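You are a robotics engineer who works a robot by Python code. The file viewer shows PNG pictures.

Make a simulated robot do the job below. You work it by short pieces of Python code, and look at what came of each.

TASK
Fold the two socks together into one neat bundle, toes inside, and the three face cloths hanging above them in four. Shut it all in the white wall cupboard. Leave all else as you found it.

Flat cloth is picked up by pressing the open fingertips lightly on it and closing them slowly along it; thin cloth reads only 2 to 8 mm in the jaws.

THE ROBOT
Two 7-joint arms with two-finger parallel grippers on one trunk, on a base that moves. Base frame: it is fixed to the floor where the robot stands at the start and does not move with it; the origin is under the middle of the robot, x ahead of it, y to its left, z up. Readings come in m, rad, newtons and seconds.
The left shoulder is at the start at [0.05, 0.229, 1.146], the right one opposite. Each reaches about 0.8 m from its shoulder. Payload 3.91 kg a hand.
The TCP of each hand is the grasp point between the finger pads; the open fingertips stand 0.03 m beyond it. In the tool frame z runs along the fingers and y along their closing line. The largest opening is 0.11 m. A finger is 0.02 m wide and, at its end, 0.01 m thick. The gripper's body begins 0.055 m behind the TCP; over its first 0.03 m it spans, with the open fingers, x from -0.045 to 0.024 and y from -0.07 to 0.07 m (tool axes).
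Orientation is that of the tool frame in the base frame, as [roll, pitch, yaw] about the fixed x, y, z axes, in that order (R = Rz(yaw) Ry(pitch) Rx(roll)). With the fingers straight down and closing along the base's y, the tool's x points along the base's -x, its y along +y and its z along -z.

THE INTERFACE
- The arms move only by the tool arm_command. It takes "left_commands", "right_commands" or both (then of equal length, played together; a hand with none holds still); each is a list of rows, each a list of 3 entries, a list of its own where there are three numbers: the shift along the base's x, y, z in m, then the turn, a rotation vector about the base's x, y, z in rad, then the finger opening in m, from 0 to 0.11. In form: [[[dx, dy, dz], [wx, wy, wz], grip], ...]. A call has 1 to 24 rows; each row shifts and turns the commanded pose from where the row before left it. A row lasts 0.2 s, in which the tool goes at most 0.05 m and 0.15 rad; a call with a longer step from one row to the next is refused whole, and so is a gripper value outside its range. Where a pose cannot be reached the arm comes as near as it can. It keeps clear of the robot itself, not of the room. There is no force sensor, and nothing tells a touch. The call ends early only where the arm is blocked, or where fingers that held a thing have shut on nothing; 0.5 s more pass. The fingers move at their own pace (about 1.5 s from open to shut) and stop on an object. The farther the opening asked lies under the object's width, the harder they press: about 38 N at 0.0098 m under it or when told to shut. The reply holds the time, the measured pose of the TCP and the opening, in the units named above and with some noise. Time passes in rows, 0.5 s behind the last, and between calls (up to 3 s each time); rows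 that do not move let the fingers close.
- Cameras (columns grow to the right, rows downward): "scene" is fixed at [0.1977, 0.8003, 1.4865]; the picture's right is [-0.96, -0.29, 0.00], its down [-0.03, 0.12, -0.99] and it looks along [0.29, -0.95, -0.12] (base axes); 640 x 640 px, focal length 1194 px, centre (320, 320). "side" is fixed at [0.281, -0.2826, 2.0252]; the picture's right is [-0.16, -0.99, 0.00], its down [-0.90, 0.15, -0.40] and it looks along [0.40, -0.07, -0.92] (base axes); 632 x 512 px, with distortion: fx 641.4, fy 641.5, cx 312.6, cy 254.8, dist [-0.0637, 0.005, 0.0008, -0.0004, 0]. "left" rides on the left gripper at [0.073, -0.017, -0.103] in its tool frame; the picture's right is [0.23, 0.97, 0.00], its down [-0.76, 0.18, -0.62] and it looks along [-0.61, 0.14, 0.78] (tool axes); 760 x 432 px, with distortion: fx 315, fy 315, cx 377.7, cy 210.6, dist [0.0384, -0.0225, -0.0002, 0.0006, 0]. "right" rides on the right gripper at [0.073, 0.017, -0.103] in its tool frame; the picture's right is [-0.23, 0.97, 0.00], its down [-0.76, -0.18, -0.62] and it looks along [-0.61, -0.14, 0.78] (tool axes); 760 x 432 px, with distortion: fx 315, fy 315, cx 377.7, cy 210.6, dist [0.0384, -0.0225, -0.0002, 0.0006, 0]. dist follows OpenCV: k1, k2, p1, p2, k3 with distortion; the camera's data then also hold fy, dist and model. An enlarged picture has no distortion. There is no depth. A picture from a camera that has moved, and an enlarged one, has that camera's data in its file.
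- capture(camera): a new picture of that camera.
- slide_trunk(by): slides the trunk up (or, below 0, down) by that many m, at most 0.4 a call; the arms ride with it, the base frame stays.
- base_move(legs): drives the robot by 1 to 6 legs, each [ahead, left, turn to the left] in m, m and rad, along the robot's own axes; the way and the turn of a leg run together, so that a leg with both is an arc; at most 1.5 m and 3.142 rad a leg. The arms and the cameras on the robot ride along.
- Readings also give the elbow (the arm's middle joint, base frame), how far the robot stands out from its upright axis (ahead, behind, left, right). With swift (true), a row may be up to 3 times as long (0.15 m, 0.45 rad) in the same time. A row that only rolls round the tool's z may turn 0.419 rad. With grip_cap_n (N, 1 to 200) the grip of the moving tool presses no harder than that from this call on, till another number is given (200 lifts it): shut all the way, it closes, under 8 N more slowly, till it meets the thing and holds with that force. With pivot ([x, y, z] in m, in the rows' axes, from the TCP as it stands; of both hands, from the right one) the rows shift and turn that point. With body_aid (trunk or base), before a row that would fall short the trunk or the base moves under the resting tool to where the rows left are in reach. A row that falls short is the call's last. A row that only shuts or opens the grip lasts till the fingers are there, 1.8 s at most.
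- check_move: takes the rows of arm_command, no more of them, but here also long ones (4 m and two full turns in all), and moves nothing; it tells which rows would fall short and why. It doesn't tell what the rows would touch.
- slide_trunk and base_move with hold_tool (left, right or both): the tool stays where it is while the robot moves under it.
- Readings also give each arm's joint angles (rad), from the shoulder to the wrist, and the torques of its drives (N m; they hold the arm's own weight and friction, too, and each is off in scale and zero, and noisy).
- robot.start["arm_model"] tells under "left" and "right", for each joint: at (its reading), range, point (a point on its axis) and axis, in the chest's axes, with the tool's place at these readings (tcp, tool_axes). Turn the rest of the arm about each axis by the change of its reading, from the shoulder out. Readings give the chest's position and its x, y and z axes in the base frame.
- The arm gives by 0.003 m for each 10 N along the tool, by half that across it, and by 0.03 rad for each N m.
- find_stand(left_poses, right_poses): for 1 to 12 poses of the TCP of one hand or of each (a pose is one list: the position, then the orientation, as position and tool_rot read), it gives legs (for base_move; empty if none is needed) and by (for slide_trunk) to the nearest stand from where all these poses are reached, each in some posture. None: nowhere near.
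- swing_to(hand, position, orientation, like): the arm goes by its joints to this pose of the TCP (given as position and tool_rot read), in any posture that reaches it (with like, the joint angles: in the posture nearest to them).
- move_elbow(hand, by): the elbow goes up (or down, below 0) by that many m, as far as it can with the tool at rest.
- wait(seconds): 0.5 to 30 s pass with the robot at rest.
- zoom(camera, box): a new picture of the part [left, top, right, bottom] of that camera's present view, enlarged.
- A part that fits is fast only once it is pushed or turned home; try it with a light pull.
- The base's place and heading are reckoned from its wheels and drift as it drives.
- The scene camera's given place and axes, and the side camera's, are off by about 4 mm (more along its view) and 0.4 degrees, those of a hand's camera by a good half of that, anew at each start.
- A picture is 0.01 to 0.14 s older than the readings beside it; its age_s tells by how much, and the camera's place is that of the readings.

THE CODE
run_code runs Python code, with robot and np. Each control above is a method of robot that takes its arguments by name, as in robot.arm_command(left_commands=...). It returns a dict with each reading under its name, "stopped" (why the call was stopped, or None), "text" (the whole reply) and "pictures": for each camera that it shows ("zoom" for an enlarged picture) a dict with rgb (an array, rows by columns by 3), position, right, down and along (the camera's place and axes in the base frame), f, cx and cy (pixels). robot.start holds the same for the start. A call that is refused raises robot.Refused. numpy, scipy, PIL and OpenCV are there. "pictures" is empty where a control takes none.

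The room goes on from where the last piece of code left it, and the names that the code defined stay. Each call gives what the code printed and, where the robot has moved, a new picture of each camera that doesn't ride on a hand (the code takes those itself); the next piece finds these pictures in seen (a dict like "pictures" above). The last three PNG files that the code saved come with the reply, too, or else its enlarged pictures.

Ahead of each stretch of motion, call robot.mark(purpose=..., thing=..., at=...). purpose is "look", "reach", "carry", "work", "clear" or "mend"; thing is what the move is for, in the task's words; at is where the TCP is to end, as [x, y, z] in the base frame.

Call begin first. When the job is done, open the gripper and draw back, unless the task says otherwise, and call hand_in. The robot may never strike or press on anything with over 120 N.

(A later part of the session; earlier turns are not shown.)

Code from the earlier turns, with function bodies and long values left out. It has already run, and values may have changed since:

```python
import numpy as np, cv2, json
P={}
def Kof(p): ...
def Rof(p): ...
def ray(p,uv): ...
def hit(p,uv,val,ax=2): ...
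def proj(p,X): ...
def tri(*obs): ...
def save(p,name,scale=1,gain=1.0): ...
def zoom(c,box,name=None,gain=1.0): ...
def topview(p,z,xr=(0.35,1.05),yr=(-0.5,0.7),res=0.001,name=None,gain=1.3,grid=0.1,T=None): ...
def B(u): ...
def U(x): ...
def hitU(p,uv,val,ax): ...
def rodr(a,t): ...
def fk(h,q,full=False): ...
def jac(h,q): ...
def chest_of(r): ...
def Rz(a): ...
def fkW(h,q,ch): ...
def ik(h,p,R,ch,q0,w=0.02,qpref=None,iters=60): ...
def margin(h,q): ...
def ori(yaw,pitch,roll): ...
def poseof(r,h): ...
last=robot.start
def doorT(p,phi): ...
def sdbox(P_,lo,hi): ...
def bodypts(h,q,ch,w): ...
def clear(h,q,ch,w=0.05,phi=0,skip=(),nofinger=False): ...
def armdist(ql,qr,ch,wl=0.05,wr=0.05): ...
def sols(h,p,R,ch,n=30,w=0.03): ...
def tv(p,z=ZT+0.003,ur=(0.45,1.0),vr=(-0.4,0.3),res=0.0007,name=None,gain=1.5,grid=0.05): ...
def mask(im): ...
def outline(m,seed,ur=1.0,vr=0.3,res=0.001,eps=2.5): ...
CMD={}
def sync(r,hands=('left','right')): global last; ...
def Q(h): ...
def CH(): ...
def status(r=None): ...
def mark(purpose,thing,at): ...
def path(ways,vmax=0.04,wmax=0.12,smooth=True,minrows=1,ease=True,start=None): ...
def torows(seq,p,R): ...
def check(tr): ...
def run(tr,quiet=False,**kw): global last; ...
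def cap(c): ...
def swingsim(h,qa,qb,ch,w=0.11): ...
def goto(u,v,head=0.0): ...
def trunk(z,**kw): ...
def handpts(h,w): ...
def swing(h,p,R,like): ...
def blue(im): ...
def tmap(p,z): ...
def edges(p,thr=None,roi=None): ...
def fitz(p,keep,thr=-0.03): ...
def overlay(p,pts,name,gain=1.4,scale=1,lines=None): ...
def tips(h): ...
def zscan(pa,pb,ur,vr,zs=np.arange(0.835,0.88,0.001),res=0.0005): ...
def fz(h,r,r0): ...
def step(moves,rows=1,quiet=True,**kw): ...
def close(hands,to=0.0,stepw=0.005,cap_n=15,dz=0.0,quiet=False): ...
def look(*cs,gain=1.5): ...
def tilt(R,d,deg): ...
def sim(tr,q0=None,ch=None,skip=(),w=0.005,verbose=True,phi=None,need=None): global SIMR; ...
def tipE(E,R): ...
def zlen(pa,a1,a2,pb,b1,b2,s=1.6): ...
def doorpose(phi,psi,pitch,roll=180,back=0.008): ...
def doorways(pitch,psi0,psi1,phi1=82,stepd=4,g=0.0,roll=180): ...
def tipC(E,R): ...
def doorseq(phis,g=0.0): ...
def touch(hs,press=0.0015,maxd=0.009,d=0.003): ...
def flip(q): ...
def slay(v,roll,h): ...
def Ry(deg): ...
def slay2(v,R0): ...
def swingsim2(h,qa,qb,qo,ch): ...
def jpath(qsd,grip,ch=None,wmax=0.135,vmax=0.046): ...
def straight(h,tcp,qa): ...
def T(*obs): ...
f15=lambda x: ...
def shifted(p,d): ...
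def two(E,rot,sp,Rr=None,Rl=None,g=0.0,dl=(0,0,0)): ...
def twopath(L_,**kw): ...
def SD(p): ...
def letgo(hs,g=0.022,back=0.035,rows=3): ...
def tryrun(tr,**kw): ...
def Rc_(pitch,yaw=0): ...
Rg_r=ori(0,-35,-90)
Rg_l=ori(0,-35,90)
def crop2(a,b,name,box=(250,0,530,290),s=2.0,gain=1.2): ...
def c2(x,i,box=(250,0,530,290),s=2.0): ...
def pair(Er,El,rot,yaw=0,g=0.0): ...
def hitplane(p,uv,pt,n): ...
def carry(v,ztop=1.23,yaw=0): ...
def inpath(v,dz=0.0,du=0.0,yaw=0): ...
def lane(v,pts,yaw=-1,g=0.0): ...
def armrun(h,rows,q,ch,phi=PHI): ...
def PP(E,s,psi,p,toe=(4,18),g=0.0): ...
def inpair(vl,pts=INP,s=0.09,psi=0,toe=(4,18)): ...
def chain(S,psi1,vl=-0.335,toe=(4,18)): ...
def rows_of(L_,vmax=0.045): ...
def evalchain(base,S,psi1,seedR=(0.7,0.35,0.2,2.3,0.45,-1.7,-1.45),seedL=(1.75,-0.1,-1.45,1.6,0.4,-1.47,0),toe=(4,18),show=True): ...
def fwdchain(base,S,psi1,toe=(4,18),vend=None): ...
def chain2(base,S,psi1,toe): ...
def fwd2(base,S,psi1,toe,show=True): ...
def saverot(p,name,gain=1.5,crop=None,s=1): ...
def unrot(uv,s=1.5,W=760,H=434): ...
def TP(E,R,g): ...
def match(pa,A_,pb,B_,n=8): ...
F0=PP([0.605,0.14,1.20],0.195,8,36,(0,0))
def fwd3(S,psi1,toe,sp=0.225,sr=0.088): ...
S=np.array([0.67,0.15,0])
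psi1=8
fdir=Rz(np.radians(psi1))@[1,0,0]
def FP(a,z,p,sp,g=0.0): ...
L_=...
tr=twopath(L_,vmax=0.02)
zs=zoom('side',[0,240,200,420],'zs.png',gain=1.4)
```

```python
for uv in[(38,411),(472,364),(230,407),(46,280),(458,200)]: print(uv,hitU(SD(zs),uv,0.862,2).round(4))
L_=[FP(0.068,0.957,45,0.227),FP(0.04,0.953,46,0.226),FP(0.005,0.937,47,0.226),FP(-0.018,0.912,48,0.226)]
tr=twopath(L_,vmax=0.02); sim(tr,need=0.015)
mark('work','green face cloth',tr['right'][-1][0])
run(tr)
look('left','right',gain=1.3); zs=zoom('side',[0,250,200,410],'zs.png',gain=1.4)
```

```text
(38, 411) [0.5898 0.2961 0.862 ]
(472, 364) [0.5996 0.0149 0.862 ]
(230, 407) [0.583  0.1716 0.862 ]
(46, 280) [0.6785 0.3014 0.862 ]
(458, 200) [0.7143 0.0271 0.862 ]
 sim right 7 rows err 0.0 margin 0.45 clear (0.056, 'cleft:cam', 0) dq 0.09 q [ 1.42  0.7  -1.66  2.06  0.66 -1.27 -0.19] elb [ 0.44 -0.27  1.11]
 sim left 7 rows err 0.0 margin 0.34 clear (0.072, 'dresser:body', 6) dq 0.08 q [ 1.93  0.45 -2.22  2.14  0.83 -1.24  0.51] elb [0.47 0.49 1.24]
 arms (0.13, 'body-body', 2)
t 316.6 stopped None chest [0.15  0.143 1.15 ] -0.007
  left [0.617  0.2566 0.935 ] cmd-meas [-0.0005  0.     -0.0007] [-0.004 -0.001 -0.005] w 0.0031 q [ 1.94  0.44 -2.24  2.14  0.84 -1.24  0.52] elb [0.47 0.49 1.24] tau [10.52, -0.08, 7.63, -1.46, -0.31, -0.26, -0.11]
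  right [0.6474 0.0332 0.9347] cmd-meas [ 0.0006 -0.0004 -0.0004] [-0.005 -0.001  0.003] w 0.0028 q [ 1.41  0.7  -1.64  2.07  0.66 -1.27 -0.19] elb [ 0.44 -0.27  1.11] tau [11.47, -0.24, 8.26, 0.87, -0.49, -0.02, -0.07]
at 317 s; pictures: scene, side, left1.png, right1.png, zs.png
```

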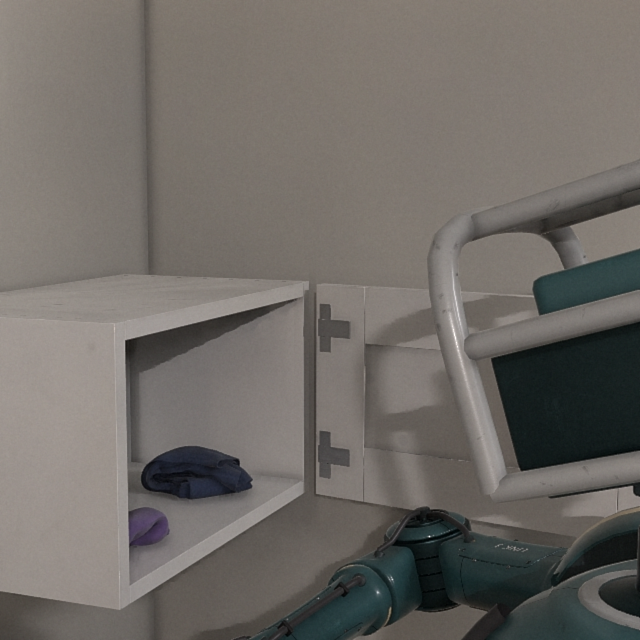

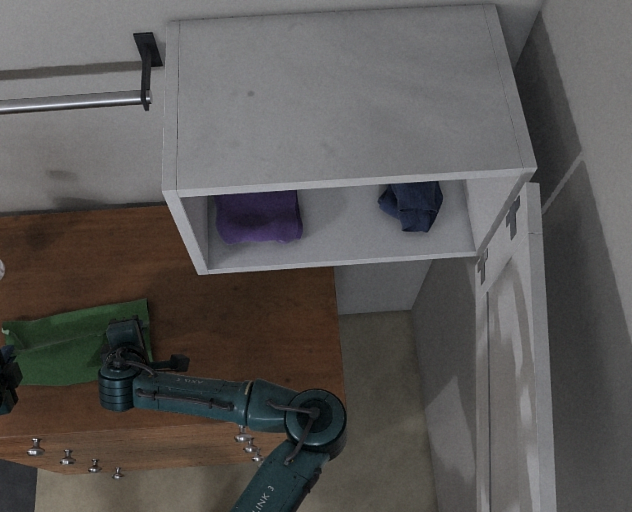

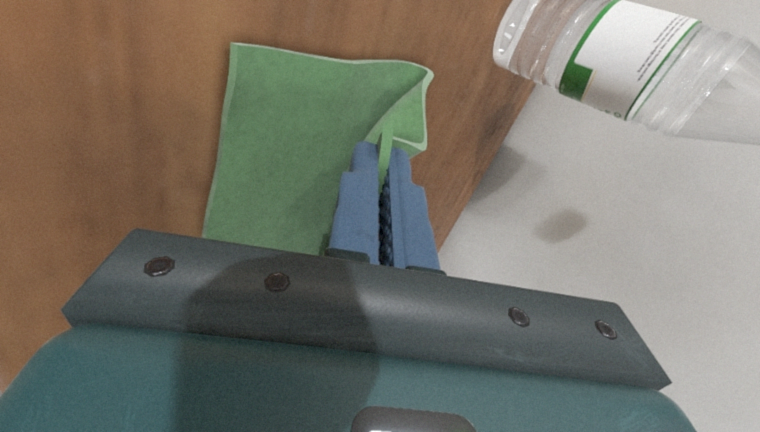

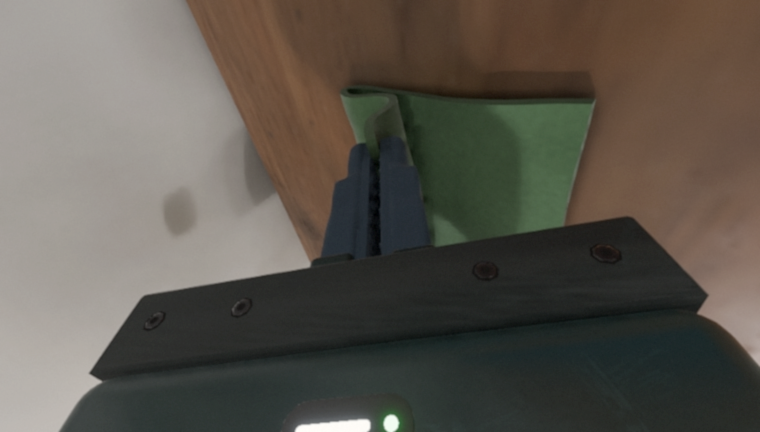

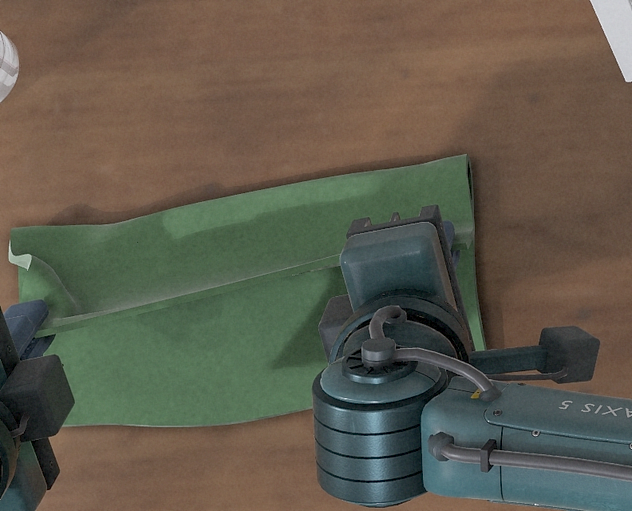

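```python
cl=hitU(P['left_'],(231,43),0.862,2); cr=hitU(P['right_'],(594,98),0.862,2); print(cl.round(4),cr.round(4),np.linalg.norm(cl-cr))
zl=zoom('left',[320,40,470,220],'zl.png',gain=1.3); zr=zoom('right',[310,70,460,200],'zr.png',gain=1.5)
```

```text
[0.5864 0.287  0.862 ] [0.5967 0.0131 0.862 ] 0.2741266602346173
at 317 s; pictures: zl.png, zr.png
```

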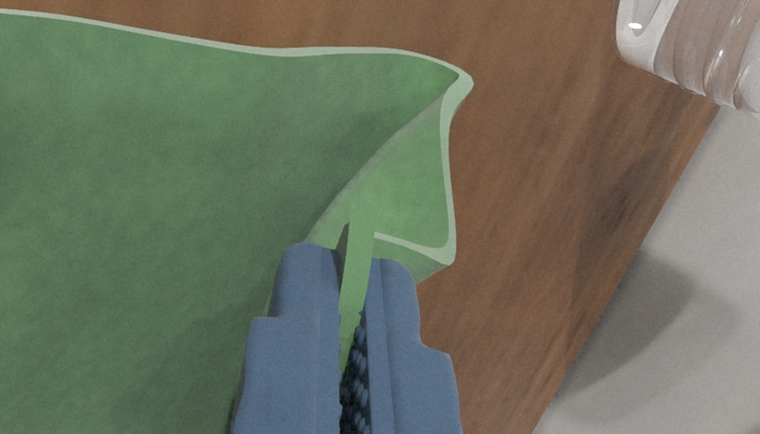

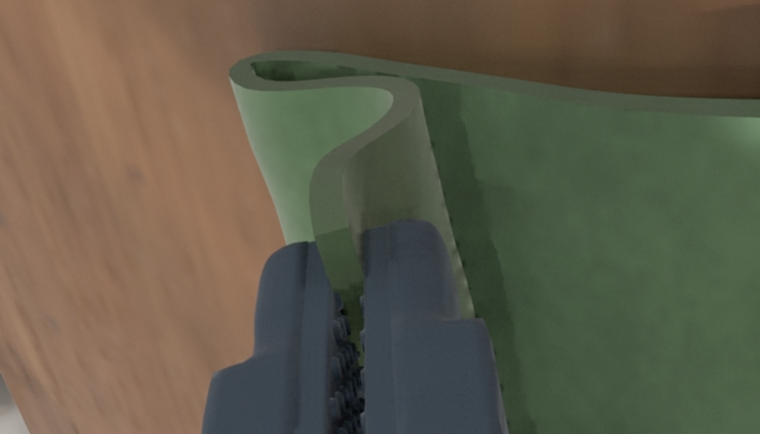

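```python
L_=[pair([0.638,0.0355,0.897],[0.618,0.2615,0.897],83,6),pair([0.627,0.035,0.879],[0.612,0.2615,0.879],83,4)]
tr=twopath(L_,vmax=0.015); sim(tr,need=0.01)
mark('work','green face cloth',tr['right'][-1][0])
run(tr)
zl=zoom('left',[250,0,510,240],'zl.png',gain=1.3); zr=zoom('right',[250,0,510,240],'zr.png',gain=1.3); zs=zoom('side',[0,260,200,420],'zs.png',gain=1.4)
```

```text
sim right 5 rows err 0.0 margin 0.35 clear (0.039, 'dresser:body', 4) dq 0.04 q [ 1.32  0.69 -1.7   2.17  0.51 -1.39 -0.02] elb [ 0.44 -0.27  1.09]
 sim left 5 rows err 0.0 margin 0.28 clear (0.039, 'dresser:body', 4) dq 0.05 q [ 1.86  0.46 -2.29  2.21  0.67 -1.24  0.57] elb [0.48 0.49 1.22]
 arms (0.13, 'body-body', 0)
t 318.3 stopped None chest [0.15  0.143 1.15 ] -0.007
  left [0.592  0.2604 0.9022] cmd-meas [-0.     -0.0003 -0.0009] [ 0.002  0.001 -0.003] w 0.0031 q [ 1.81  0.5  -2.23  2.21  0.66 -1.28  0.52] elb [0.48 0.51 1.2 ] tau [10.82, -0.02, 7.56, -0.63, -0.24, -0.38, -0.1]
  right [0.6064 0.0337 0.9017] cmd-meas [ 0.0006 -0.0001 -0.0004] [-0.004  0.001  0.001] w 0.0028 q [ 1.34  0.69 -1.72  2.17  0.51 -1.38 -0.01] elb [ 0.44 -0.27  1.09] tau [11.19, 0.17, 7.87, 1.56, -0.51, -0.22, -0.05]
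at 318 s; pictures: scene, side, zl.png, zr.png, zs.png
```

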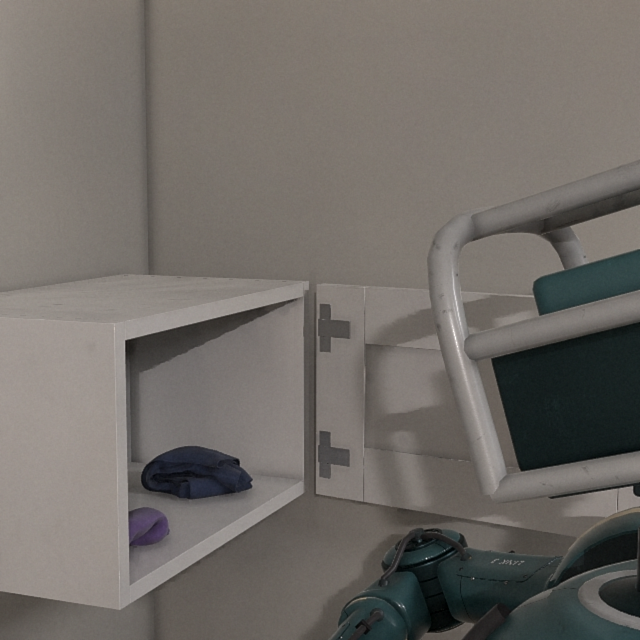

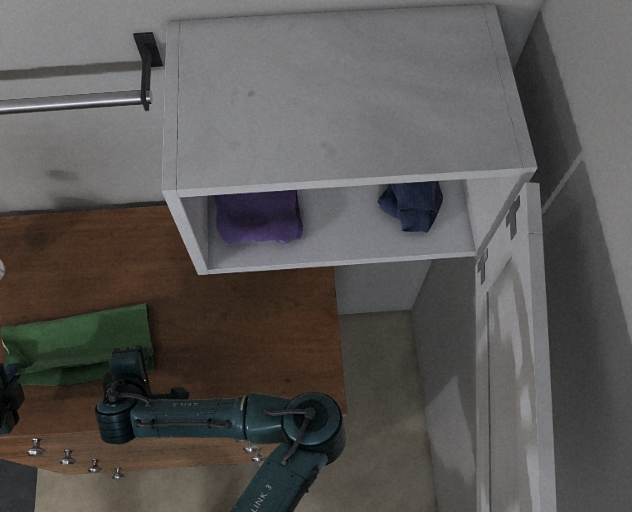

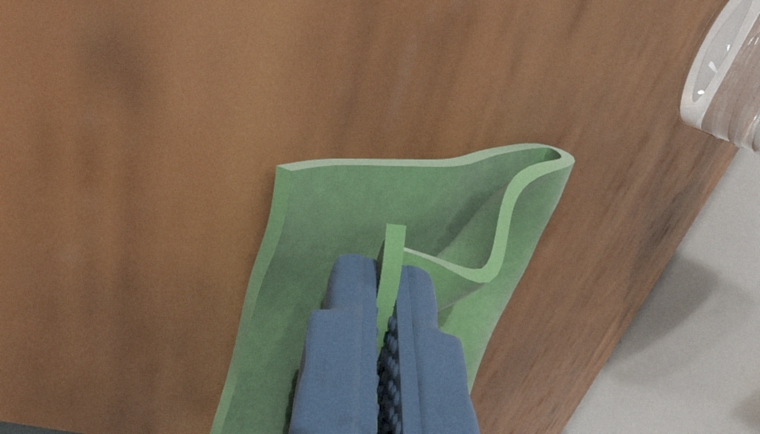

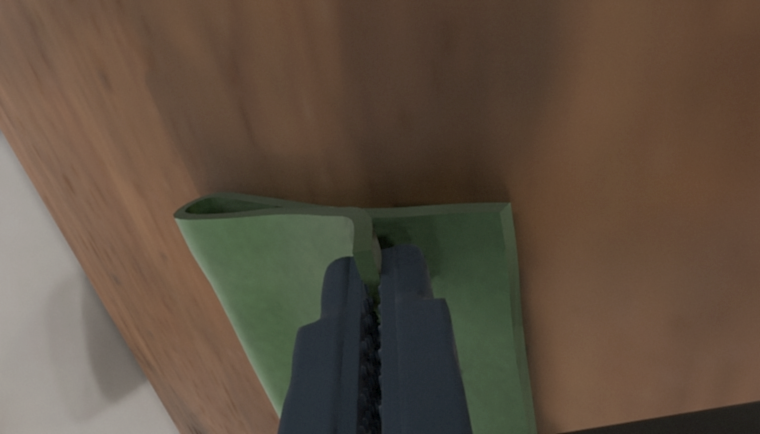

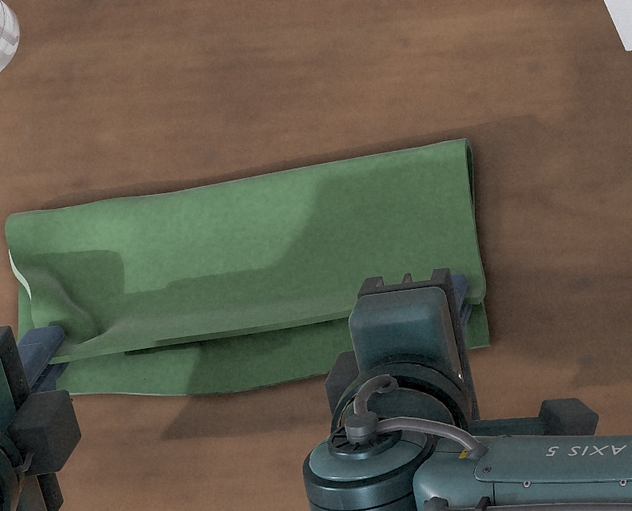

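```python
print('R',[hitU(zr,uv,z,2).round(4) for uv,z in[((508,205),0.862),((362,212),0.868),((362,212),0.873),((178,215),0.868)]])
for h,z_,uvs in(('left',zl,[(396,228),(404,250),(382,340)]),('right',zr,[(367,252),(372,290)])):
    tp,R=poseof(last,h)
    for uv in uvs: X=hitplane(z_,uv,tp,R[:,1]); print(h,uv,X.round(4),(R.T@(X-tp)).round(4))
for uv,z in[((200,343),0.887),((200,393),0.862),((200,185),0.869),((467,140),0.869),((8,215),0.869),((484,300),0.89),((489,346),0.862),((200,325),0.87)]: print(uv,hitU(SD(zs),uv,z,2).round(4))
```

```text
R [array([0.5965, 0.0147, 0.862 ]), array([0.6377, 0.021 , 0.868 ]), array([0.6322, 0.0176, 0.873 ]), array([0.745 , 0.0416, 0.868 ])]
left (396, 228) [0.6086 0.2806 0.8821] [ 0.019 -0.     0.027]
left (404, 250) [0.5944 0.2841 0.8976] [ 0.0235 -0.      0.0062]
left (382, 340) [0.5927 0.2643 0.901 ] [0.0039 0.     0.0015]
right (367, 252) [0.6298 0.0267 0.8764] [0.0088 0.     0.0341]
right (372, 290) [0.6229 0.032  0.8836] [ 0.003  -0.      0.0244]
(200, 343) [0.6064 0.1769 0.887 ]
(200, 393) [0.583 0.184 0.862]
(200, 185) [0.7103 0.1919 0.869 ]
(467, 140) [0.7273 0.0293 0.869 ]
(8, 215) [0.6999 0.3071 0.869 ]
(484, 300) [0.6188 0.0113 0.89  ]
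(489, 346) [0.5983 0.0142 0.862 ]
(200, 325) [0.622  0.1843 0.87  ]
at 318 s; pictures: none, as the robot has not moved
```

```python
a=Rz(np.radians(4))@Ry(83)@Rg_r; b=Rz(np.radians(16))@Ry(83)@Rg_l
pre={'right':[TP([0.622,0.035,0.8785],a,0.0),TP([0.618,0.035,0.878],a,0.0)],'left':[TP([0.609,0.2615,0.8785],Rz(np.radians(10))@Ry(83)@Rg_l,0.0),TP([0.606,0.2615,0.878],b,0.0)]}
sv=dict(CMD); CMD['left']=pre['left'][-1][:2]; CMD['right']=pre['right'][-1][:2]
lg=letgo(['left','right'],g=0.024,back=0.055,rows=4); CMD.update(sv)
tr={h:pre[h]+lg[h] for h in pre}
sim(tr,need=0.01)
mark('clear','green face cloth',tr['right'][-1][0])
run(tr)
zl=zoom('left',[250,0,560,260],'zl.png',gain=1.3); zr=zoom('right',[200,0,510,260],'zr.png',gain=1.3); zs=zoom('side',[0,270,200,430],'zs.png',gain=1.3)
```

```text
sim right 8 rows err 0.0 margin 0.15 clear (0.038, 'dresser:body', 1) dq 0.05 q [ 1.32  0.72 -1.73  2.36  0.47 -1.52  0.08] elb [ 0.44 -0.28  1.09]
 sim left 8 rows err 0.0 margin 0.23 clear (0.038, 'dresser:body', 1) dq 0.09 q [ 1.75  0.36 -2.12  2.29  0.81 -1.59  0.78] elb [0.5  0.46 1.19]
 arms (0.091, 'body-body', 7)
t 320.3 stopped None chest [0.15  0.143 1.15 ] -0.007
  left [0.5412 0.2433 0.9112] cmd-meas [ 0.0001 -0.0004 -0.0009] [-0.     0.001 -0.003] w 0.0241 q [ 1.76  0.35 -2.13  2.29  0.81 -1.59  0.79] elb [0.5  0.46 1.2 ] tau [9.86, -0.09, 7.73, -0.59, -0.32, -0.35, -0.07]
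  right [0.5507 0.0302 0.9106] cmd-meas [ 0.0003  0.0001 -0.0002] [-0.003  0.003  0.002] w 0.0238 q [ 1.31  0.72 -1.72  2.37  0.46 -1.53  0.08] elb [ 0.43 -0.28  1.08] tau [9.22, 0.01, 6.68, 2.77, -0.64, -0.09, 0.01]
at 320 s; pictures: scene, side, zl.png, zr.png, zs.png
```

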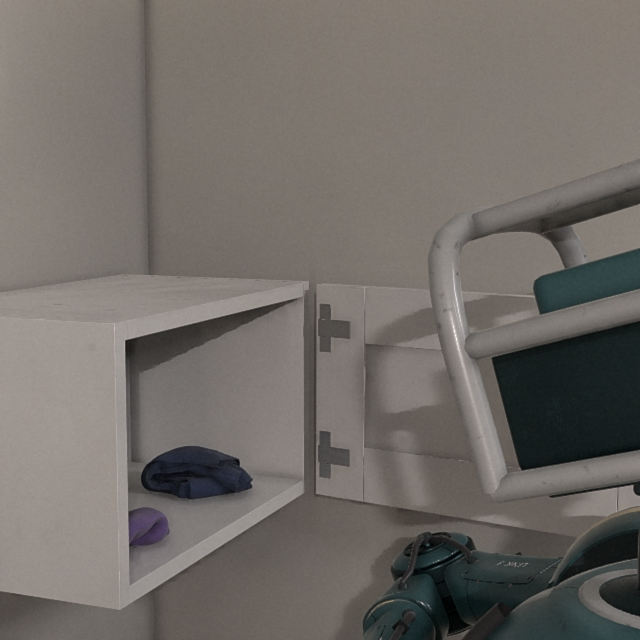

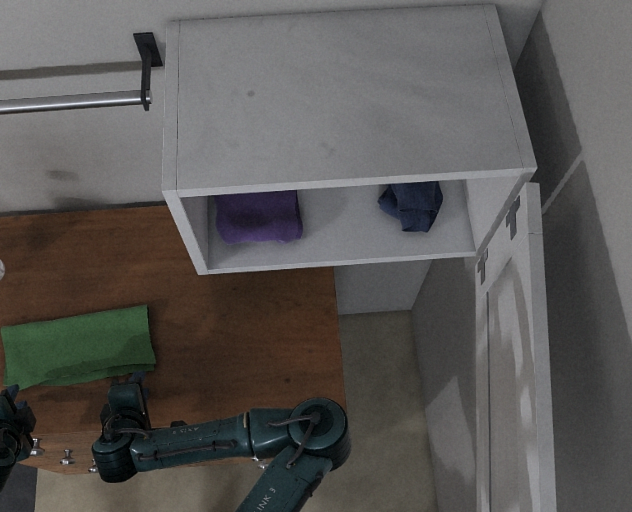

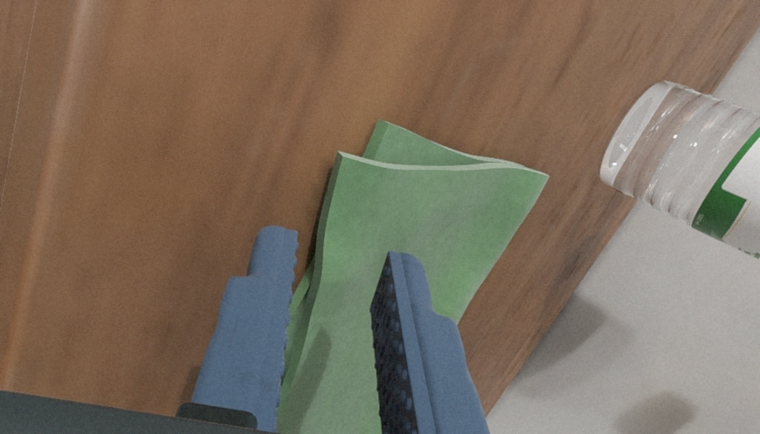

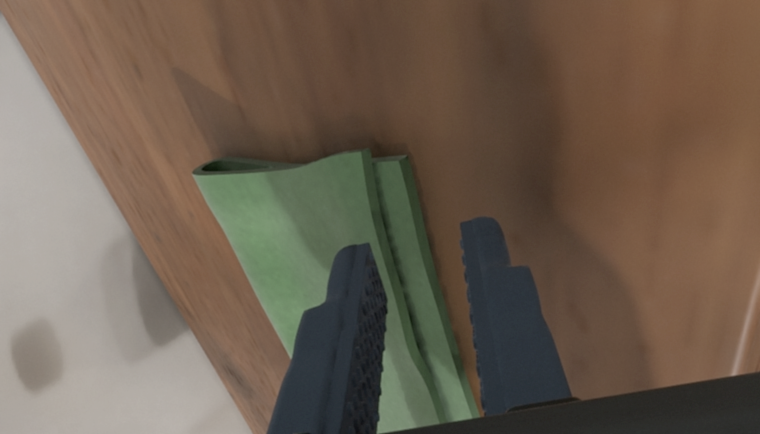

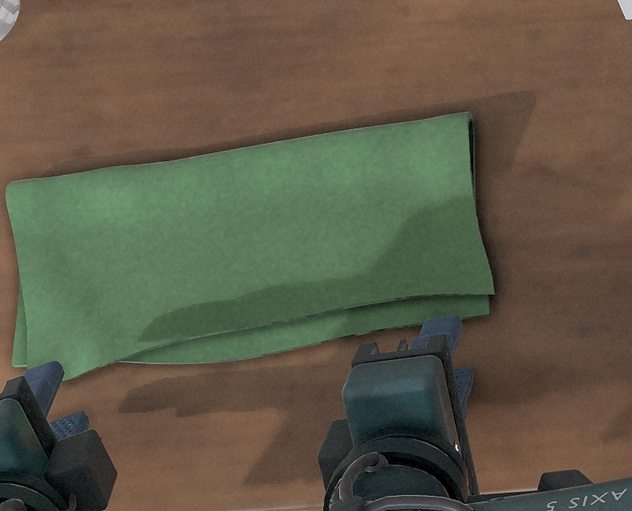

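```python
Lp=[hitU(zl,uv,z,2) for uv,z in[((382,122),0.862),((339,154),0.866),((547,175),0.867)]]
Rp=[hitU(zr,uv,z,2) for uv,z in[((406,156),0.862),((367,151),0.867),((194,174),0.869)]]
print(np.round(Lp,4),np.round(Rp,4))
Sp=[hitU(SD(zs),uv,z,2) for uv,z in[((13,366),0.862),((7,185),0.868),((490,313),0.862),((494,293),0.866),((471,113),0.869),((240,148),0.869),((255,328),0.866),((258,357),0.862)]]
print(np.round(Sp,4))
```

```text
[[0.5861 0.2875 0.862 ]
 [0.5688 0.2747 0.866 ]
 [0.715  0.2984 0.867 ]] [[0.5945 0.014  0.862 ]
 [0.6065 0.0118 0.867 ]
 [0.7413 0.0387 0.869 ]]
[[0.5887 0.2942 0.862 ]
 [0.6995 0.3084 0.868 ]
 [0.5993 0.0137 0.862 ]
 [0.6102 0.0107 0.866 ]
 [0.7244 0.0268 0.869 ]
 [0.7123 0.1679 0.869 ]
 [0.5998 0.1517 0.866 ]
 [0.5832 0.1501 0.862 ]]
at 320 s; pictures: none, as the robot has not moved
```

```python
S=np.array([0.658,0.158,0]); psi2=-82.4; toe=(16,8); SP=0.079
fdir=Rz(np.radians(7.6))@[1,0,0]
L_=[PP([0.585,0.148,0.925],0.20,-2,55,(2,2),0.04),PP([0.62,0.152,0.93],0.165,-36,72,(7,5),0.065),PP(S+[0,0,0.915],0.10,-72,87,(14,8),0.088),PP(S+[0,0,0.893],SP,psi2,90,toe,0.09)]
tr=twopath(L_,vmax=0.03,wmax=0.11); sim(tr); check(tr)
```

```text
sim right 19 rows err 0.0 margin 0.16 clear (0.064, 'dresser:body', 0) dq 0.11 q [ 1.22  0.24 -1.32  1.71  0.99 -1.68  1.22] elb [ 0.49 -0.14  1.05]
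 sim left 19 rows err 0.0 margin 0.19 clear (0.024, 'bottle:cam', 13) dq 0.24 q [ 1.65  0.06 -1.92  0.91  1.97 -1.44 -2.21] elb [0.51 0.37 1.17]
 arms (0.028, 'body-body', 18)
every row is in reach
at 320 s; pictures: scene, side
```

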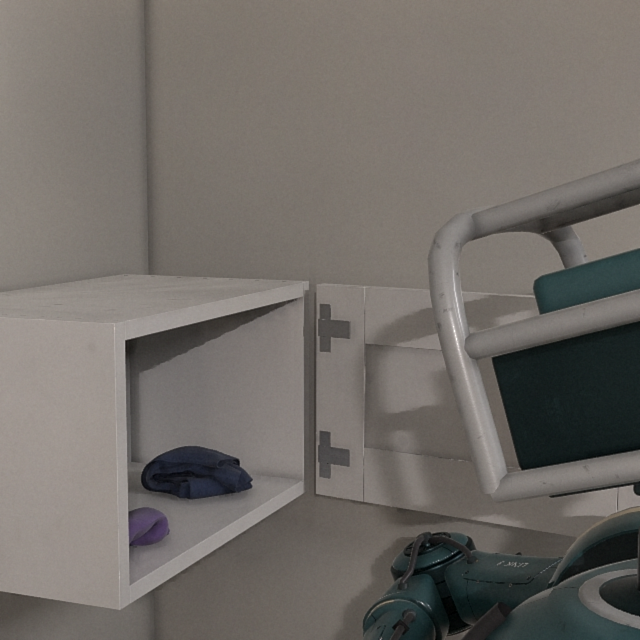

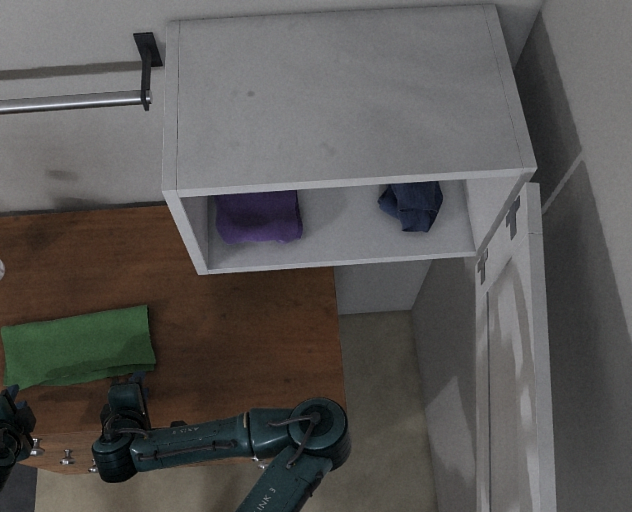

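```python
L_=[PP([0.585,0.145,0.925],0.19,-2,55,(3,3),0.04),PP([0.615,0.14,0.93],0.14,-36,72,(9,5),0.065),PP(S+[-0.008,-0.008,0.915],0.095,-72,87,(15,8),0.088),PP(S+[0,0,0.893],SP,psi2,90,toe,0.09)]
tr=twopath(L_,vmax=0.03,wmax=0.11); sim(tr,need=0.025)
mark('reach','green face cloth',tr['right'][-1][0])
run(tr)
look('left','right',gain=1.4); zs=zoom('side',[0,250,200,430],'zs.png',gain=1.3)
```

```text
sim right 19 rows err 0.0 margin 0.16 clear (0.064, 'dresser:body', 0) dq 0.11 q [ 1.22  0.24 -1.32  1.71  0.99 -1.68  1.22] elb [ 0.49 -0.14  1.05]
 sim left 19 rows err 0.0 margin 0.2 clear (0.046, 'bottle:cam', 13) dq 0.23 q [ 1.65  0.06 -1.91  0.91  1.96 -1.44 -2.21] elb [0.51 0.37 1.17]
 arms (0.028, 'body-body', 18)
t 324.6 stopped None chest [0.15  0.143 1.15 ] -0.007
  left [0.7018 0.1631 0.9235] cmd-meas [-0.0005  0.0006 -0.0008] [-0.003 -0.001  0.001] w 0.091 q [ 1.64  0.06 -1.89  0.9   1.94 -1.46 -2.21] elb [0.51 0.37 1.17] tau [14.94, 0.48, 7.26, -1.78, 0.14, 0.02, 0.03]
  right [0.611  0.1515 0.9224] cmd-meas [-0.0003  0.0002 -0.0006] [-0.004  0.001  0.001] w 0.0898 q [ 1.21  0.24 -1.3   1.71  0.97 -1.69  1.21] elb [ 0.49 -0.14  1.05] tau [12.57, -1.05, 8.2, 3.2, -0.23, 0.05, -0.05]
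at 325 s; pictures: scene, side, left1.png, right1.png, zs.png
```

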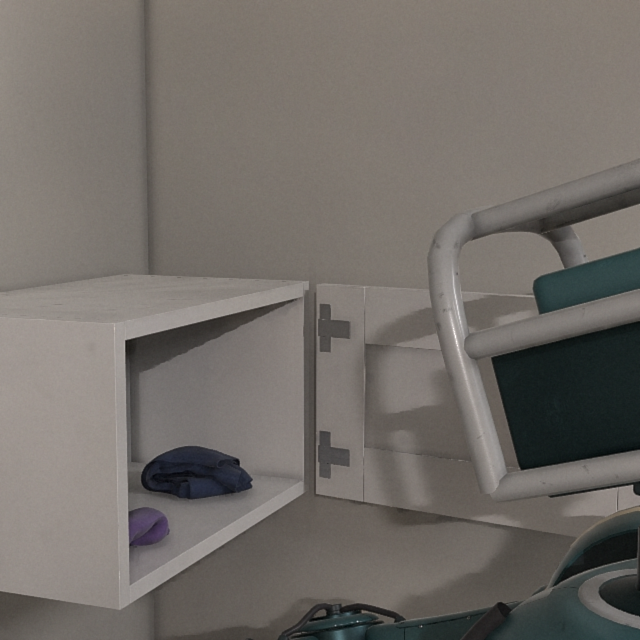

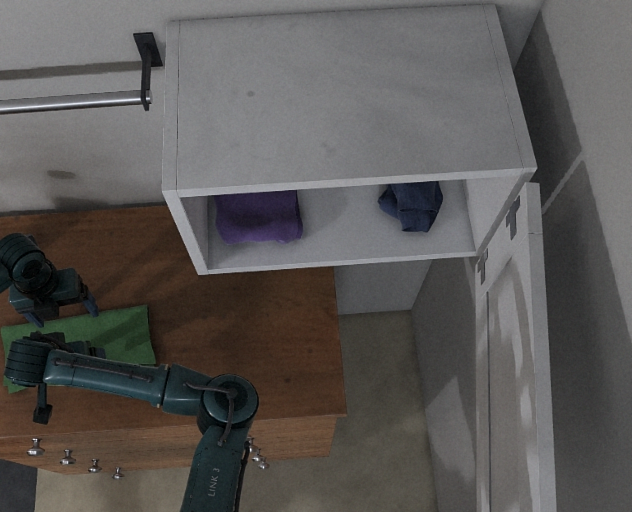

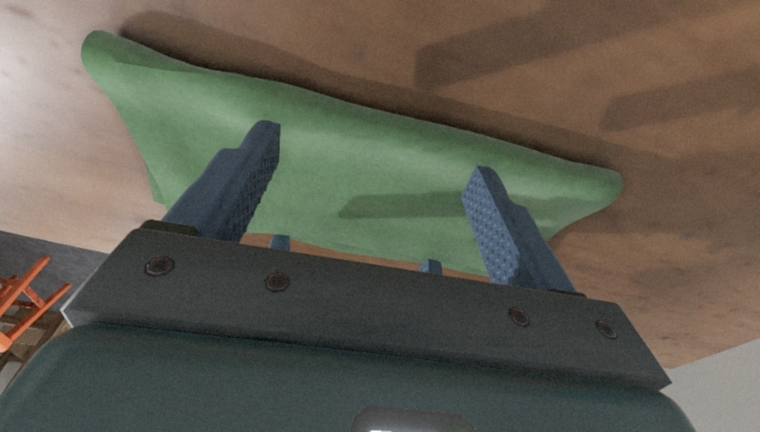

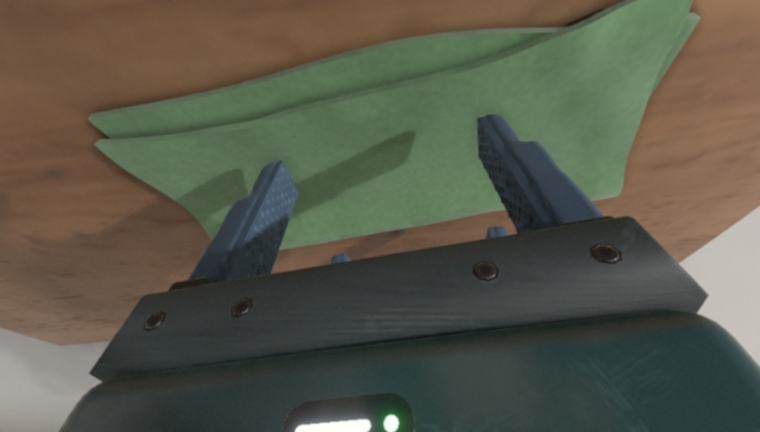

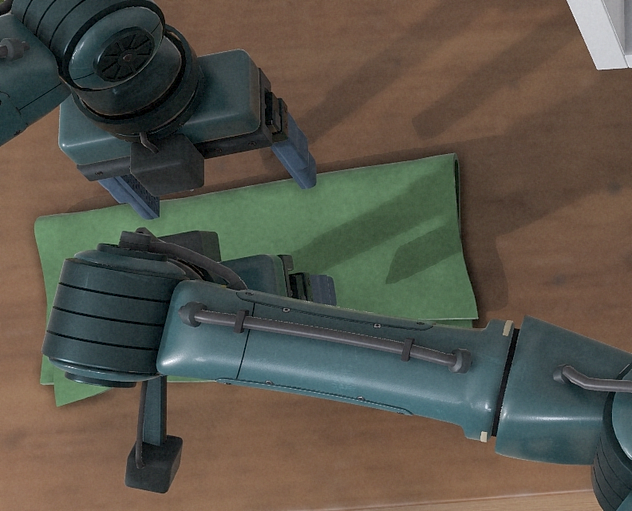

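```python
for h,pts in(('right',[((250,120),0.866),((480,65),0.866),((95,145),0.866),((89,119),0.862),((698,16),0.862),((380,44),0.862)]),('left',[((280,83),0.866),((490,137),0.866),((83,50),0.866),((623,183),0.866)])):
    c=CMD[h][0]+0.03*CMD[h][1][:,2]; sd=np.array([-fdir[1],fdir[0],0])
    for uv,z in pts: X=hitU(P[h+'_'],uv,z,2); print(h,uv,X.round(4),'ahead %.4f left %.4f'%((X-c)@fdir,(X-c)@sd))
```

```text
right (250, 120) [0.608  0.0905 0.866 ] ahead -0.0190 left -0.0603
right (480, 65) [0.5935 0.2034 0.866 ] ahead -0.0184 left 0.0535
right (95, 145) [0.6125 0.0069 0.866 ] ahead -0.0255 left -0.1438
right (89, 119) [0.5998 0.0126 0.862 ] ahead -0.0374 left -0.1365
right (698, 16) [0.5856 0.2967 0.862 ] ahead -0.0140 left 0.1471
right (380, 44) [0.5804 0.159  0.862 ] ahead -0.0373 left 0.0113
left (280, 83) [0.7019 0.2168 0.866 ] ahead 0.0118 left 0.0525
left (490, 137) [0.7138 0.1058 0.866 ] ahead 0.0090 left -0.0591
left (83, 50) [0.6838 0.3038 0.866 ] ahead 0.0054 left 0.1412
left (623, 183) [0.7155 0.0148 0.866 ] ahead -0.0014 left -0.1496
at 325 s; pictures: none, as the robot has not moved
```

```python
sd=np.array([-fdir[1],fdir[0],0])
pr,Rr=CMD['right']; pl,Rl=CMD['left']
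dl=-0.004*fdir-0.003*sd
tr={'right':[(pr+[0,0,dz],Rr,0.09) for dz in(-0.008,-0.018,-0.024,-0.029)],'left':[(pl+dl*t+[0,0,dz],Rl,0.09) for t,dz in((0.5,-0.008),(1,-0.018),(1,-0.025),(1,-0.031))]}
sim(tr,need=0.02)
mark('work','green face cloth',tr['right'][-1][0])
run(tr)
```

```text
sim right 4 rows err 0.0 margin 0.33 clear (0.082, 'dresser:body', 3) dq 0.02 q [ 1.17  0.24 -1.35  1.69  0.93 -1.63  1.21] elb [ 0.48 -0.14  1.04]
 sim left 4 rows err 0.0 margin 0.45 clear (0.085, 'dresser:body', 3) dq 0.02 q [ 1.59  0.05 -1.9   0.9   1.91 -1.4  -2.2 ] elb [0.51 0.37 1.15]
 arms (0.025, 'body-body', 1)
t 326.2 stopped None chest [0.149 0.143 1.149] -0.007
  left [0.6978 0.1602 0.8945] cmd-meas [-0.0001  0.0001 -0.0028] [-0.004  0.001  0.001] w 0.0908 q [ 1.61  0.04 -1.94  0.9   1.94 -1.4  -2.21] elb [0.51 0.36 1.15] tau [14.14, 1.0, 6.9, -2.28, -0.06, -0.01, -0.02]
  right [0.6103 0.1519 0.899 ] cmd-meas [ 0.0003 -0.0002 -0.0062] [-0.005  0.006 -0.   ] w 0.0898 q [ 1.17  0.24 -1.33  1.7   0.93 -1.65  1.2 ] elb [ 0.48 -0.14  1.03] tau [9.12, -0.83, 3.62, 0.73, -0.1, -0.11, 0.0]
at 326 s; pictures: scene, side
```

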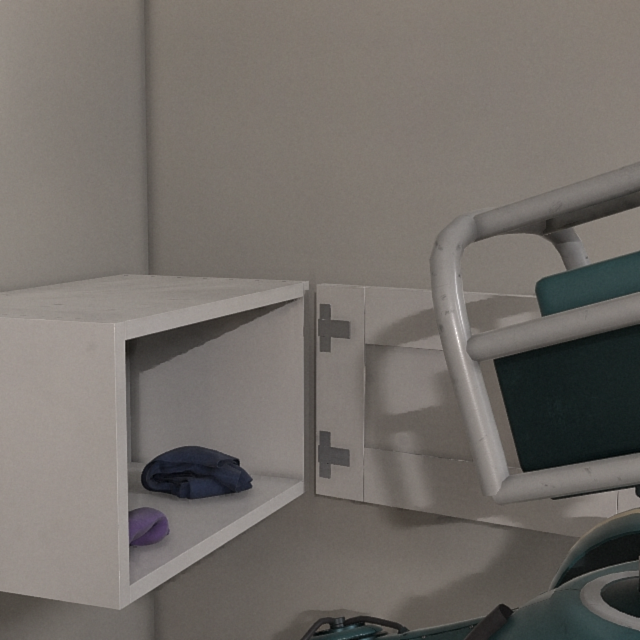

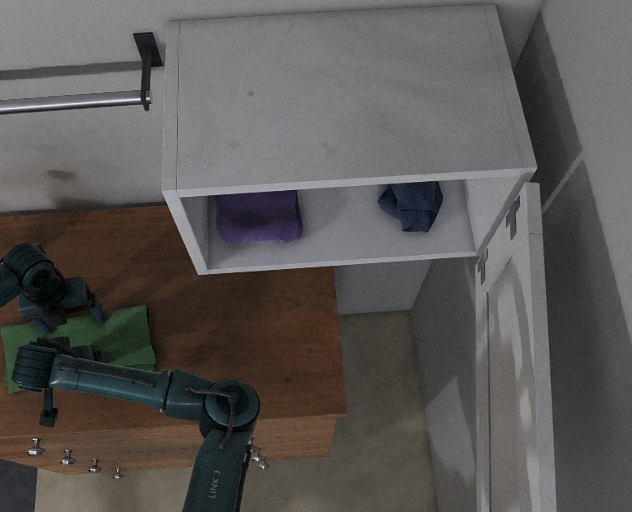

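```python
step({'left':([0,0,-0.0035],None)})
print([round(poseof(last,h)[0][2]-CMD[h][0][2],4) for h in('left','right')])
close(['left','right'],stepw=0.005,cap_n=30)
look('left','right',gain=1.4); zs=zoom('side',[0,250,200,430],'zs.png',gain=1.3)
```

```text
[np.float64(0.005), np.float64(0.0063)]
t 333.8 stopped None chest [0.149 0.143 1.149] -0.007
  left [0.6976 0.1597 0.8931] cmd-meas [ 0.0002  0.0005 -0.0049] [-0.002  0.003  0.001] w 0.0132 q [ 1.6   0.04 -1.92  0.9   1.93 -1.4  -2.21] elb [0.51 0.36 1.15] tau [11.77, 0.57, 5.48, -1.93, -0.32, 0.36, -0.03]
  right [0.6114 0.1518 0.8989] cmd-meas [-0.0008 -0.0001 -0.0061] [0.    0.009 0.003] w 0.0151 q [ 1.17  0.24 -1.33  1.7   0.92 -1.65  1.2 ] elb [ 0.48 -0.14  1.03] tau [8.05, -1.11, 2.84, 2.14, 0.48, -0.1, 0.03]
at 334 s; pictures: scene, side, left1.png, right1.png, zs.png
```

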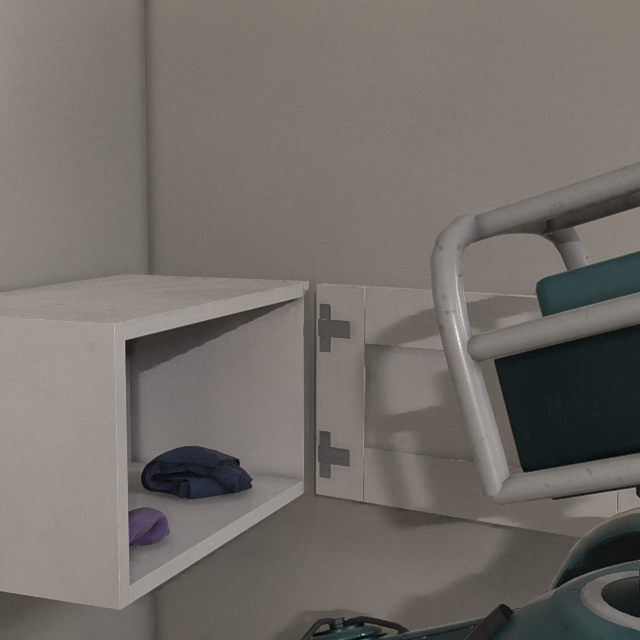

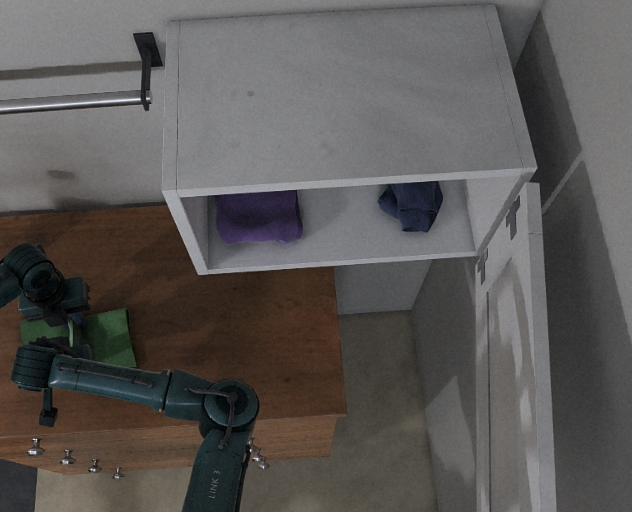

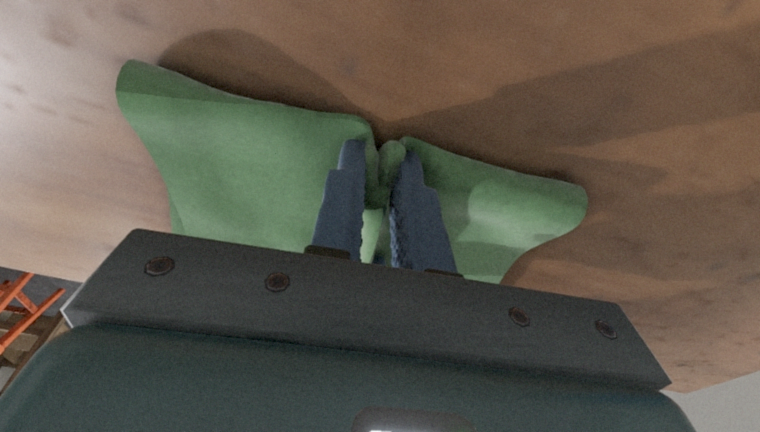

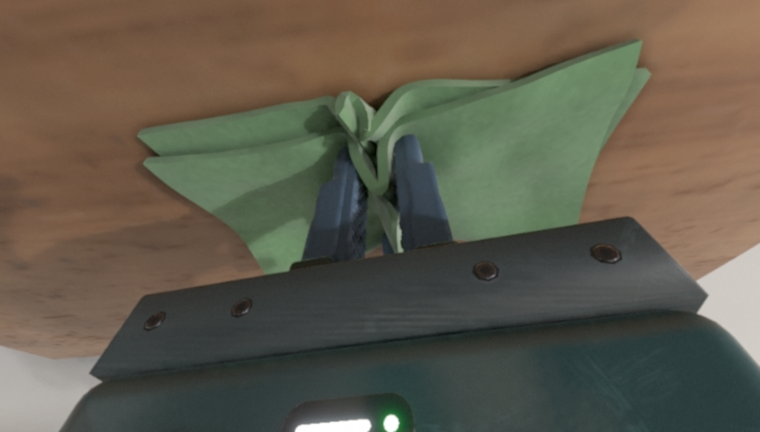

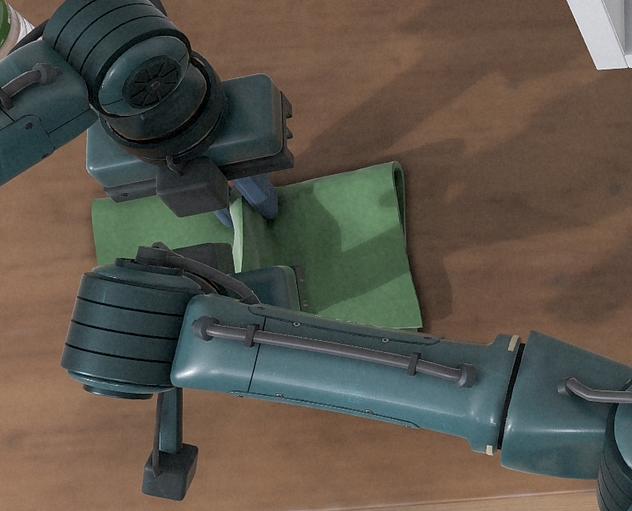

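```python
def tipof(h): return CMD[h][0]+0.03*CMD[h][1][:,2]
cen=(tipof('left')+tipof('right'))/2; SP=float(np.linalg.norm((tipof('left')-tipof('right'))[:2])); print(cen,SP)
def carry2(cen,SP,psi2,toe,bv,zt=1.225):
    c=np.array([cen[0],cen[1],0])
    return [PP(c+[0,0,0.90],SP,psi2,90,toe),PP(c+[0,0,0.975],SP,psi2,84,toe),PP(c+[-0.005,-0.03,1.06],SP,psi2*0.6,60,(14,10)),PP([0.645,bv-0.06,1.15],SP,psi2*0.27,38,(11,13)),PP([0.645,bv-0.15,zt],SP,-4,20,(9,15))]
def elbowto(h,q,ch,ztarget):
    p,R,_=fkW(h,q,ch); q=q.copy()
    for i in range(400):
        pp,RR,pts,axs=fk(h,q,True); J=np.vstack([np.cross(axs,pp-pts).T,axs.T]); n=np.linalg.svd(J)[2][-1]
        z0=fkW(h,q,ch)[2][3][2]; z1=fkW(h,q+0.01*n,ch)[2][3][2]
        if abs(z0-ztarget)<0.002 or abs(z1-z0)<2e-5: break
        n=n*np.sign(z1-z0)*np.sign(ztarget-z0); q2=ik(h,p,R,ch,q+0.02*n,w=0.0,iters=5)[0]
        if margin(h,q2)<0.02: break
        q=q2
    return q
LAY=[(0.72,1.24,8),(0.78,1.243,4),(0.835,1.238,2),(0.835,1.215,3),(0.81,1.198,8),(0.78,1.172,19),(0.757,1.143,32),(0.745,1.127,40)]
tr=twopath(carry2(cen,SP,psi2,toe,0.143),vmax=0.035,wmax=0.11); qs=sim(tr)
for bv in(-0.06,-0.08,-0.10):
  for ez in(1.02,0.99,0.975):
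    qr=elbowto('right',qs['right'],CH(),ez); ch2=(np.array([0.15,bv,1.15]),-0.007); sh=np.array([0,bv-0.143,0])
    st={h:(tr[h][-1][0]+sh,tr[h][-1][1],0.0) for h in tr}
    L_=[PP([0.675,-0.31,1.235],SP,-2,13,(9,15))]+[PP([u,-0.335,z],SP,0,p,(9,15)) for u,z,p in LAY]
    print(bv,ez,qr.round(2),fkW('right',qr,CH())[2][3].round(3)); sim(twopath(L_,vmax=0.025,start=st),q0={'right':qr,'left':qs['left']},ch=ch2)
```

```text
[0.6562 0.1562 0.8613] 0.0750599760191808
 sim right 20 rows err 0.0 margin 0.03 clear (0.087, 'door:upper', 19) dq 0.15 q [ 1.88  1.02 -1.29  2.31  0.92 -1.4  -0.31] elb [ 0.36 -0.34  1.21]
 sim left 20 rows err 0.0 margin 0.45 clear (0.077, 'bottle:cam', 5) dq 0.24 q [ 2.32  0.14 -1.78  1.85  0.98 -1.14  0.22] elb [0.43 0.39 1.36]
 arms (0.022, 'body-body', 7)
-0.06 1.02 [ 1.08  0.37 -0.29  2.31  0.44 -1.98 -1.  ] [ 0.463 -0.194  1.029]
 sim right 19 rows err 0.0 margin 0.05 clear (0.01, 'door:fore', 5) dq 0.15 q [ 0.95  0.54 -0.09  1.78  0.72 -1.75 -1.36] elb [ 0.43 -0.45  1.01]
 sim left 19 rows err 0.0098 margin 0.0 clear (0.014, 'ctop:body', 8) dq 0.35 q [ 1.72 -0.38 -1.34  0.87  0.84 -1.25 -0.38] elb [0.48 0.03 1.2 ]
 arms (0.024, 'body-body', 0)
-0.06 0.99 [ 1.08  0.37 -0.29  2.31  0.44 -1.98 -1.  ] [ 0.463 -0.194  1.029]
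 sim right 19 rows err 0.0 margin 0.05 clear (0.01, 'door:fore', 5) dq 0.15 q [ 0.95  0.54 -0.09  1.78  0.72 -1.75 -1.36] elb [ 0.43 -0.45  1.01]
 sim left 19 rows err 0.0098 margin 0.0 clear (0.014, 'ctop:body', 8) dq 0.35 q [ 1.72 -0.38 -1.34  0.87  0.84 -1.25 -0.38] elb [0.48 0.03 1.2 ]
 arms (0.024, 'body-body', 0)
-0.06 0.975 [ 1.08  0.37 -0.29  2.31  0.44 -1.98 -1.  ] [ 0.463 -0.194  1.029]
 sim right 19 rows err 0.0 margin 0.05 clear (0.01, 'door:fore', 5) dq 0.15 q [ 0.95  0.54 -0.09  1.78  0.72 -1.75 -1.36] elb [ 0.43 -0.45  1.01]
 sim left 19 rows err 0.0098 margin 0.0 clear (0.014, 'ctop:body', 8) dq 0.35 q [ 1.72 -0.38 -1.34  0.87  0.84 -1.25 -0.38] elb [0.48 0.03 1.2 ]
 arms (0.024, 'body-body', 0)
-0.08 1.02 [ 1.08  0.37 -0.29  2.31  0.44 -1.98 -1.  ] [ 0.463 -0.194  1.029]
 sim right 18 rows err 0.0 margin 0.06 clear (0.001, 'door:fore', 5) dq 0.16 q [ 0.96  0.52 -0.12  1.8   0.7  -1.76 -1.32] elb [ 0.43 -0.46  1.01]
 sim left 18 rows err 0.0 margin 0.01 clear (0.014, 'ctop:body', 7) dq 0.18 q [ 1.96 -0.29 -1.73  0.99  1.24 -1.07 -0.22] elb [0.47 0.04 1.26]
 arms (0.024, 'body-body', 0)
-0.08 0.99 [ 1.08  0.37 -0.29  2.31  0.44 -1.98 -1.  ] [ 0.463 -0.194  1.029]
 sim right 18 rows err 0.0 margin 0.06 clear (0.001, 'door:fore', 5) dq 0.16 q [ 0.96  0.52 -0.12  1.8   0.7  -1.76 -1.32] elb [ 0.43 -0.46  1.01]
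 sim left 18 rows err 0.0 margin 0.01 clear (0.014, 'ctop:body', 7) dq 0.18 q [ 1.96 -0.29 -1.73  0.99  1.24 -1.07 -0.22] elb [0.47 0.04 1.26]
 arms (0.024, 'body-body', 0)
-0.08 0.975 [ 1.08  0.37 -0.29  2.31  0.44 -1.98 -1.  ] [ 0.463 -0.194  1.029]
 sim right 18 rows err 0.0 margin 0.06 clear (0.001, 'door:fore', 5) dq 0.16 q [ 0.96  0.52 -0.12  1.8   0.7  -1.76 -1.32] elb [ 0.43 -0.46  1.01]
 sim left 18 rows err 0.0 margin 0.01 clear (0.014, 'ctop:body', 7) dq 0.18 q [ 1.96 -0.29 -1.73  0.99  1.24 -1.07 -0.22] elb [0.47 0.04 1.26]
 arms (0.024, 'body-body', 0)
-0.1 1.02 [ 1.08  0.37 -0.29  2.31  0.44 -1.98 -1.  ] [ 0.463 -0.194  1.029]
 sim right 18 rows err 0.0 margin 0.06 clear (-0.009, 'door:fore', 4) dq 0.15 q [ 0.97  0.49 -0.17  1.82  0.68 -1.77 -1.27] elb [ 0.44 -0.48  1.01]
 sim left 18 rows err 0.0 margin 0.09 clear (0.014, 'ctop:body', 7) dq 0.14 q [ 1.98 -0.22 -1.75  1.09  1.24 -1.06 -0.18] elb [0.48 0.04 1.27]
 arms (0.024, 'body-body', 0)
-0.1 0.99 [ 1.08  0.37 -0.29  2.31  0.44 -1.98 -1.  ] [ 0.463 -0.194  1.029]
 sim right 18 rows err 0.0 margin 0.06 clear (-0.009, 'door:fore', 4) dq 0.15 q [ 0.97  0.49 -0.17  1.82  0.68 -1.77 -1.27] elb [ 0.44 -0.48  1.01]
 sim left 18 rows err 0.0 margin 0.09 clear (0.014, 'ctop:body', 7) dq 0.14 q [ 1.98 -0.22 -1.75  1.09  1.24 -1.06 -0.18] elb [0.48 0.04 1.27]
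 arms (0.024, 'body-body', 0)
-0.1 0.975 [ 1.08  0.37 -0.29  2.31  0.44 -1.98 -1.  ] [ 0.463 -0.194  1.029]
 sim right 18 rows err 0.0 margin 0.06 clear (-0.009, 'door:fore', 4) dq 0.15 q [ 0.97  0.49 -0.17  1.82  0.68 -1.77 -1.27] elb [ 0.44 -0.48  1.01]
 sim left 18 rows err 0.0 margin 0.09 clear (0.014, 'ctop:body', 7) dq 0.14 q [ 1.98 -0.22 -1.75  1.09  1.24 -1.06 -0.18] elb [0.48 0.04 1.27]
 arms (0.024, 'body-body', 0)
at 334 s; pictures: none, as the robot has not moved
```

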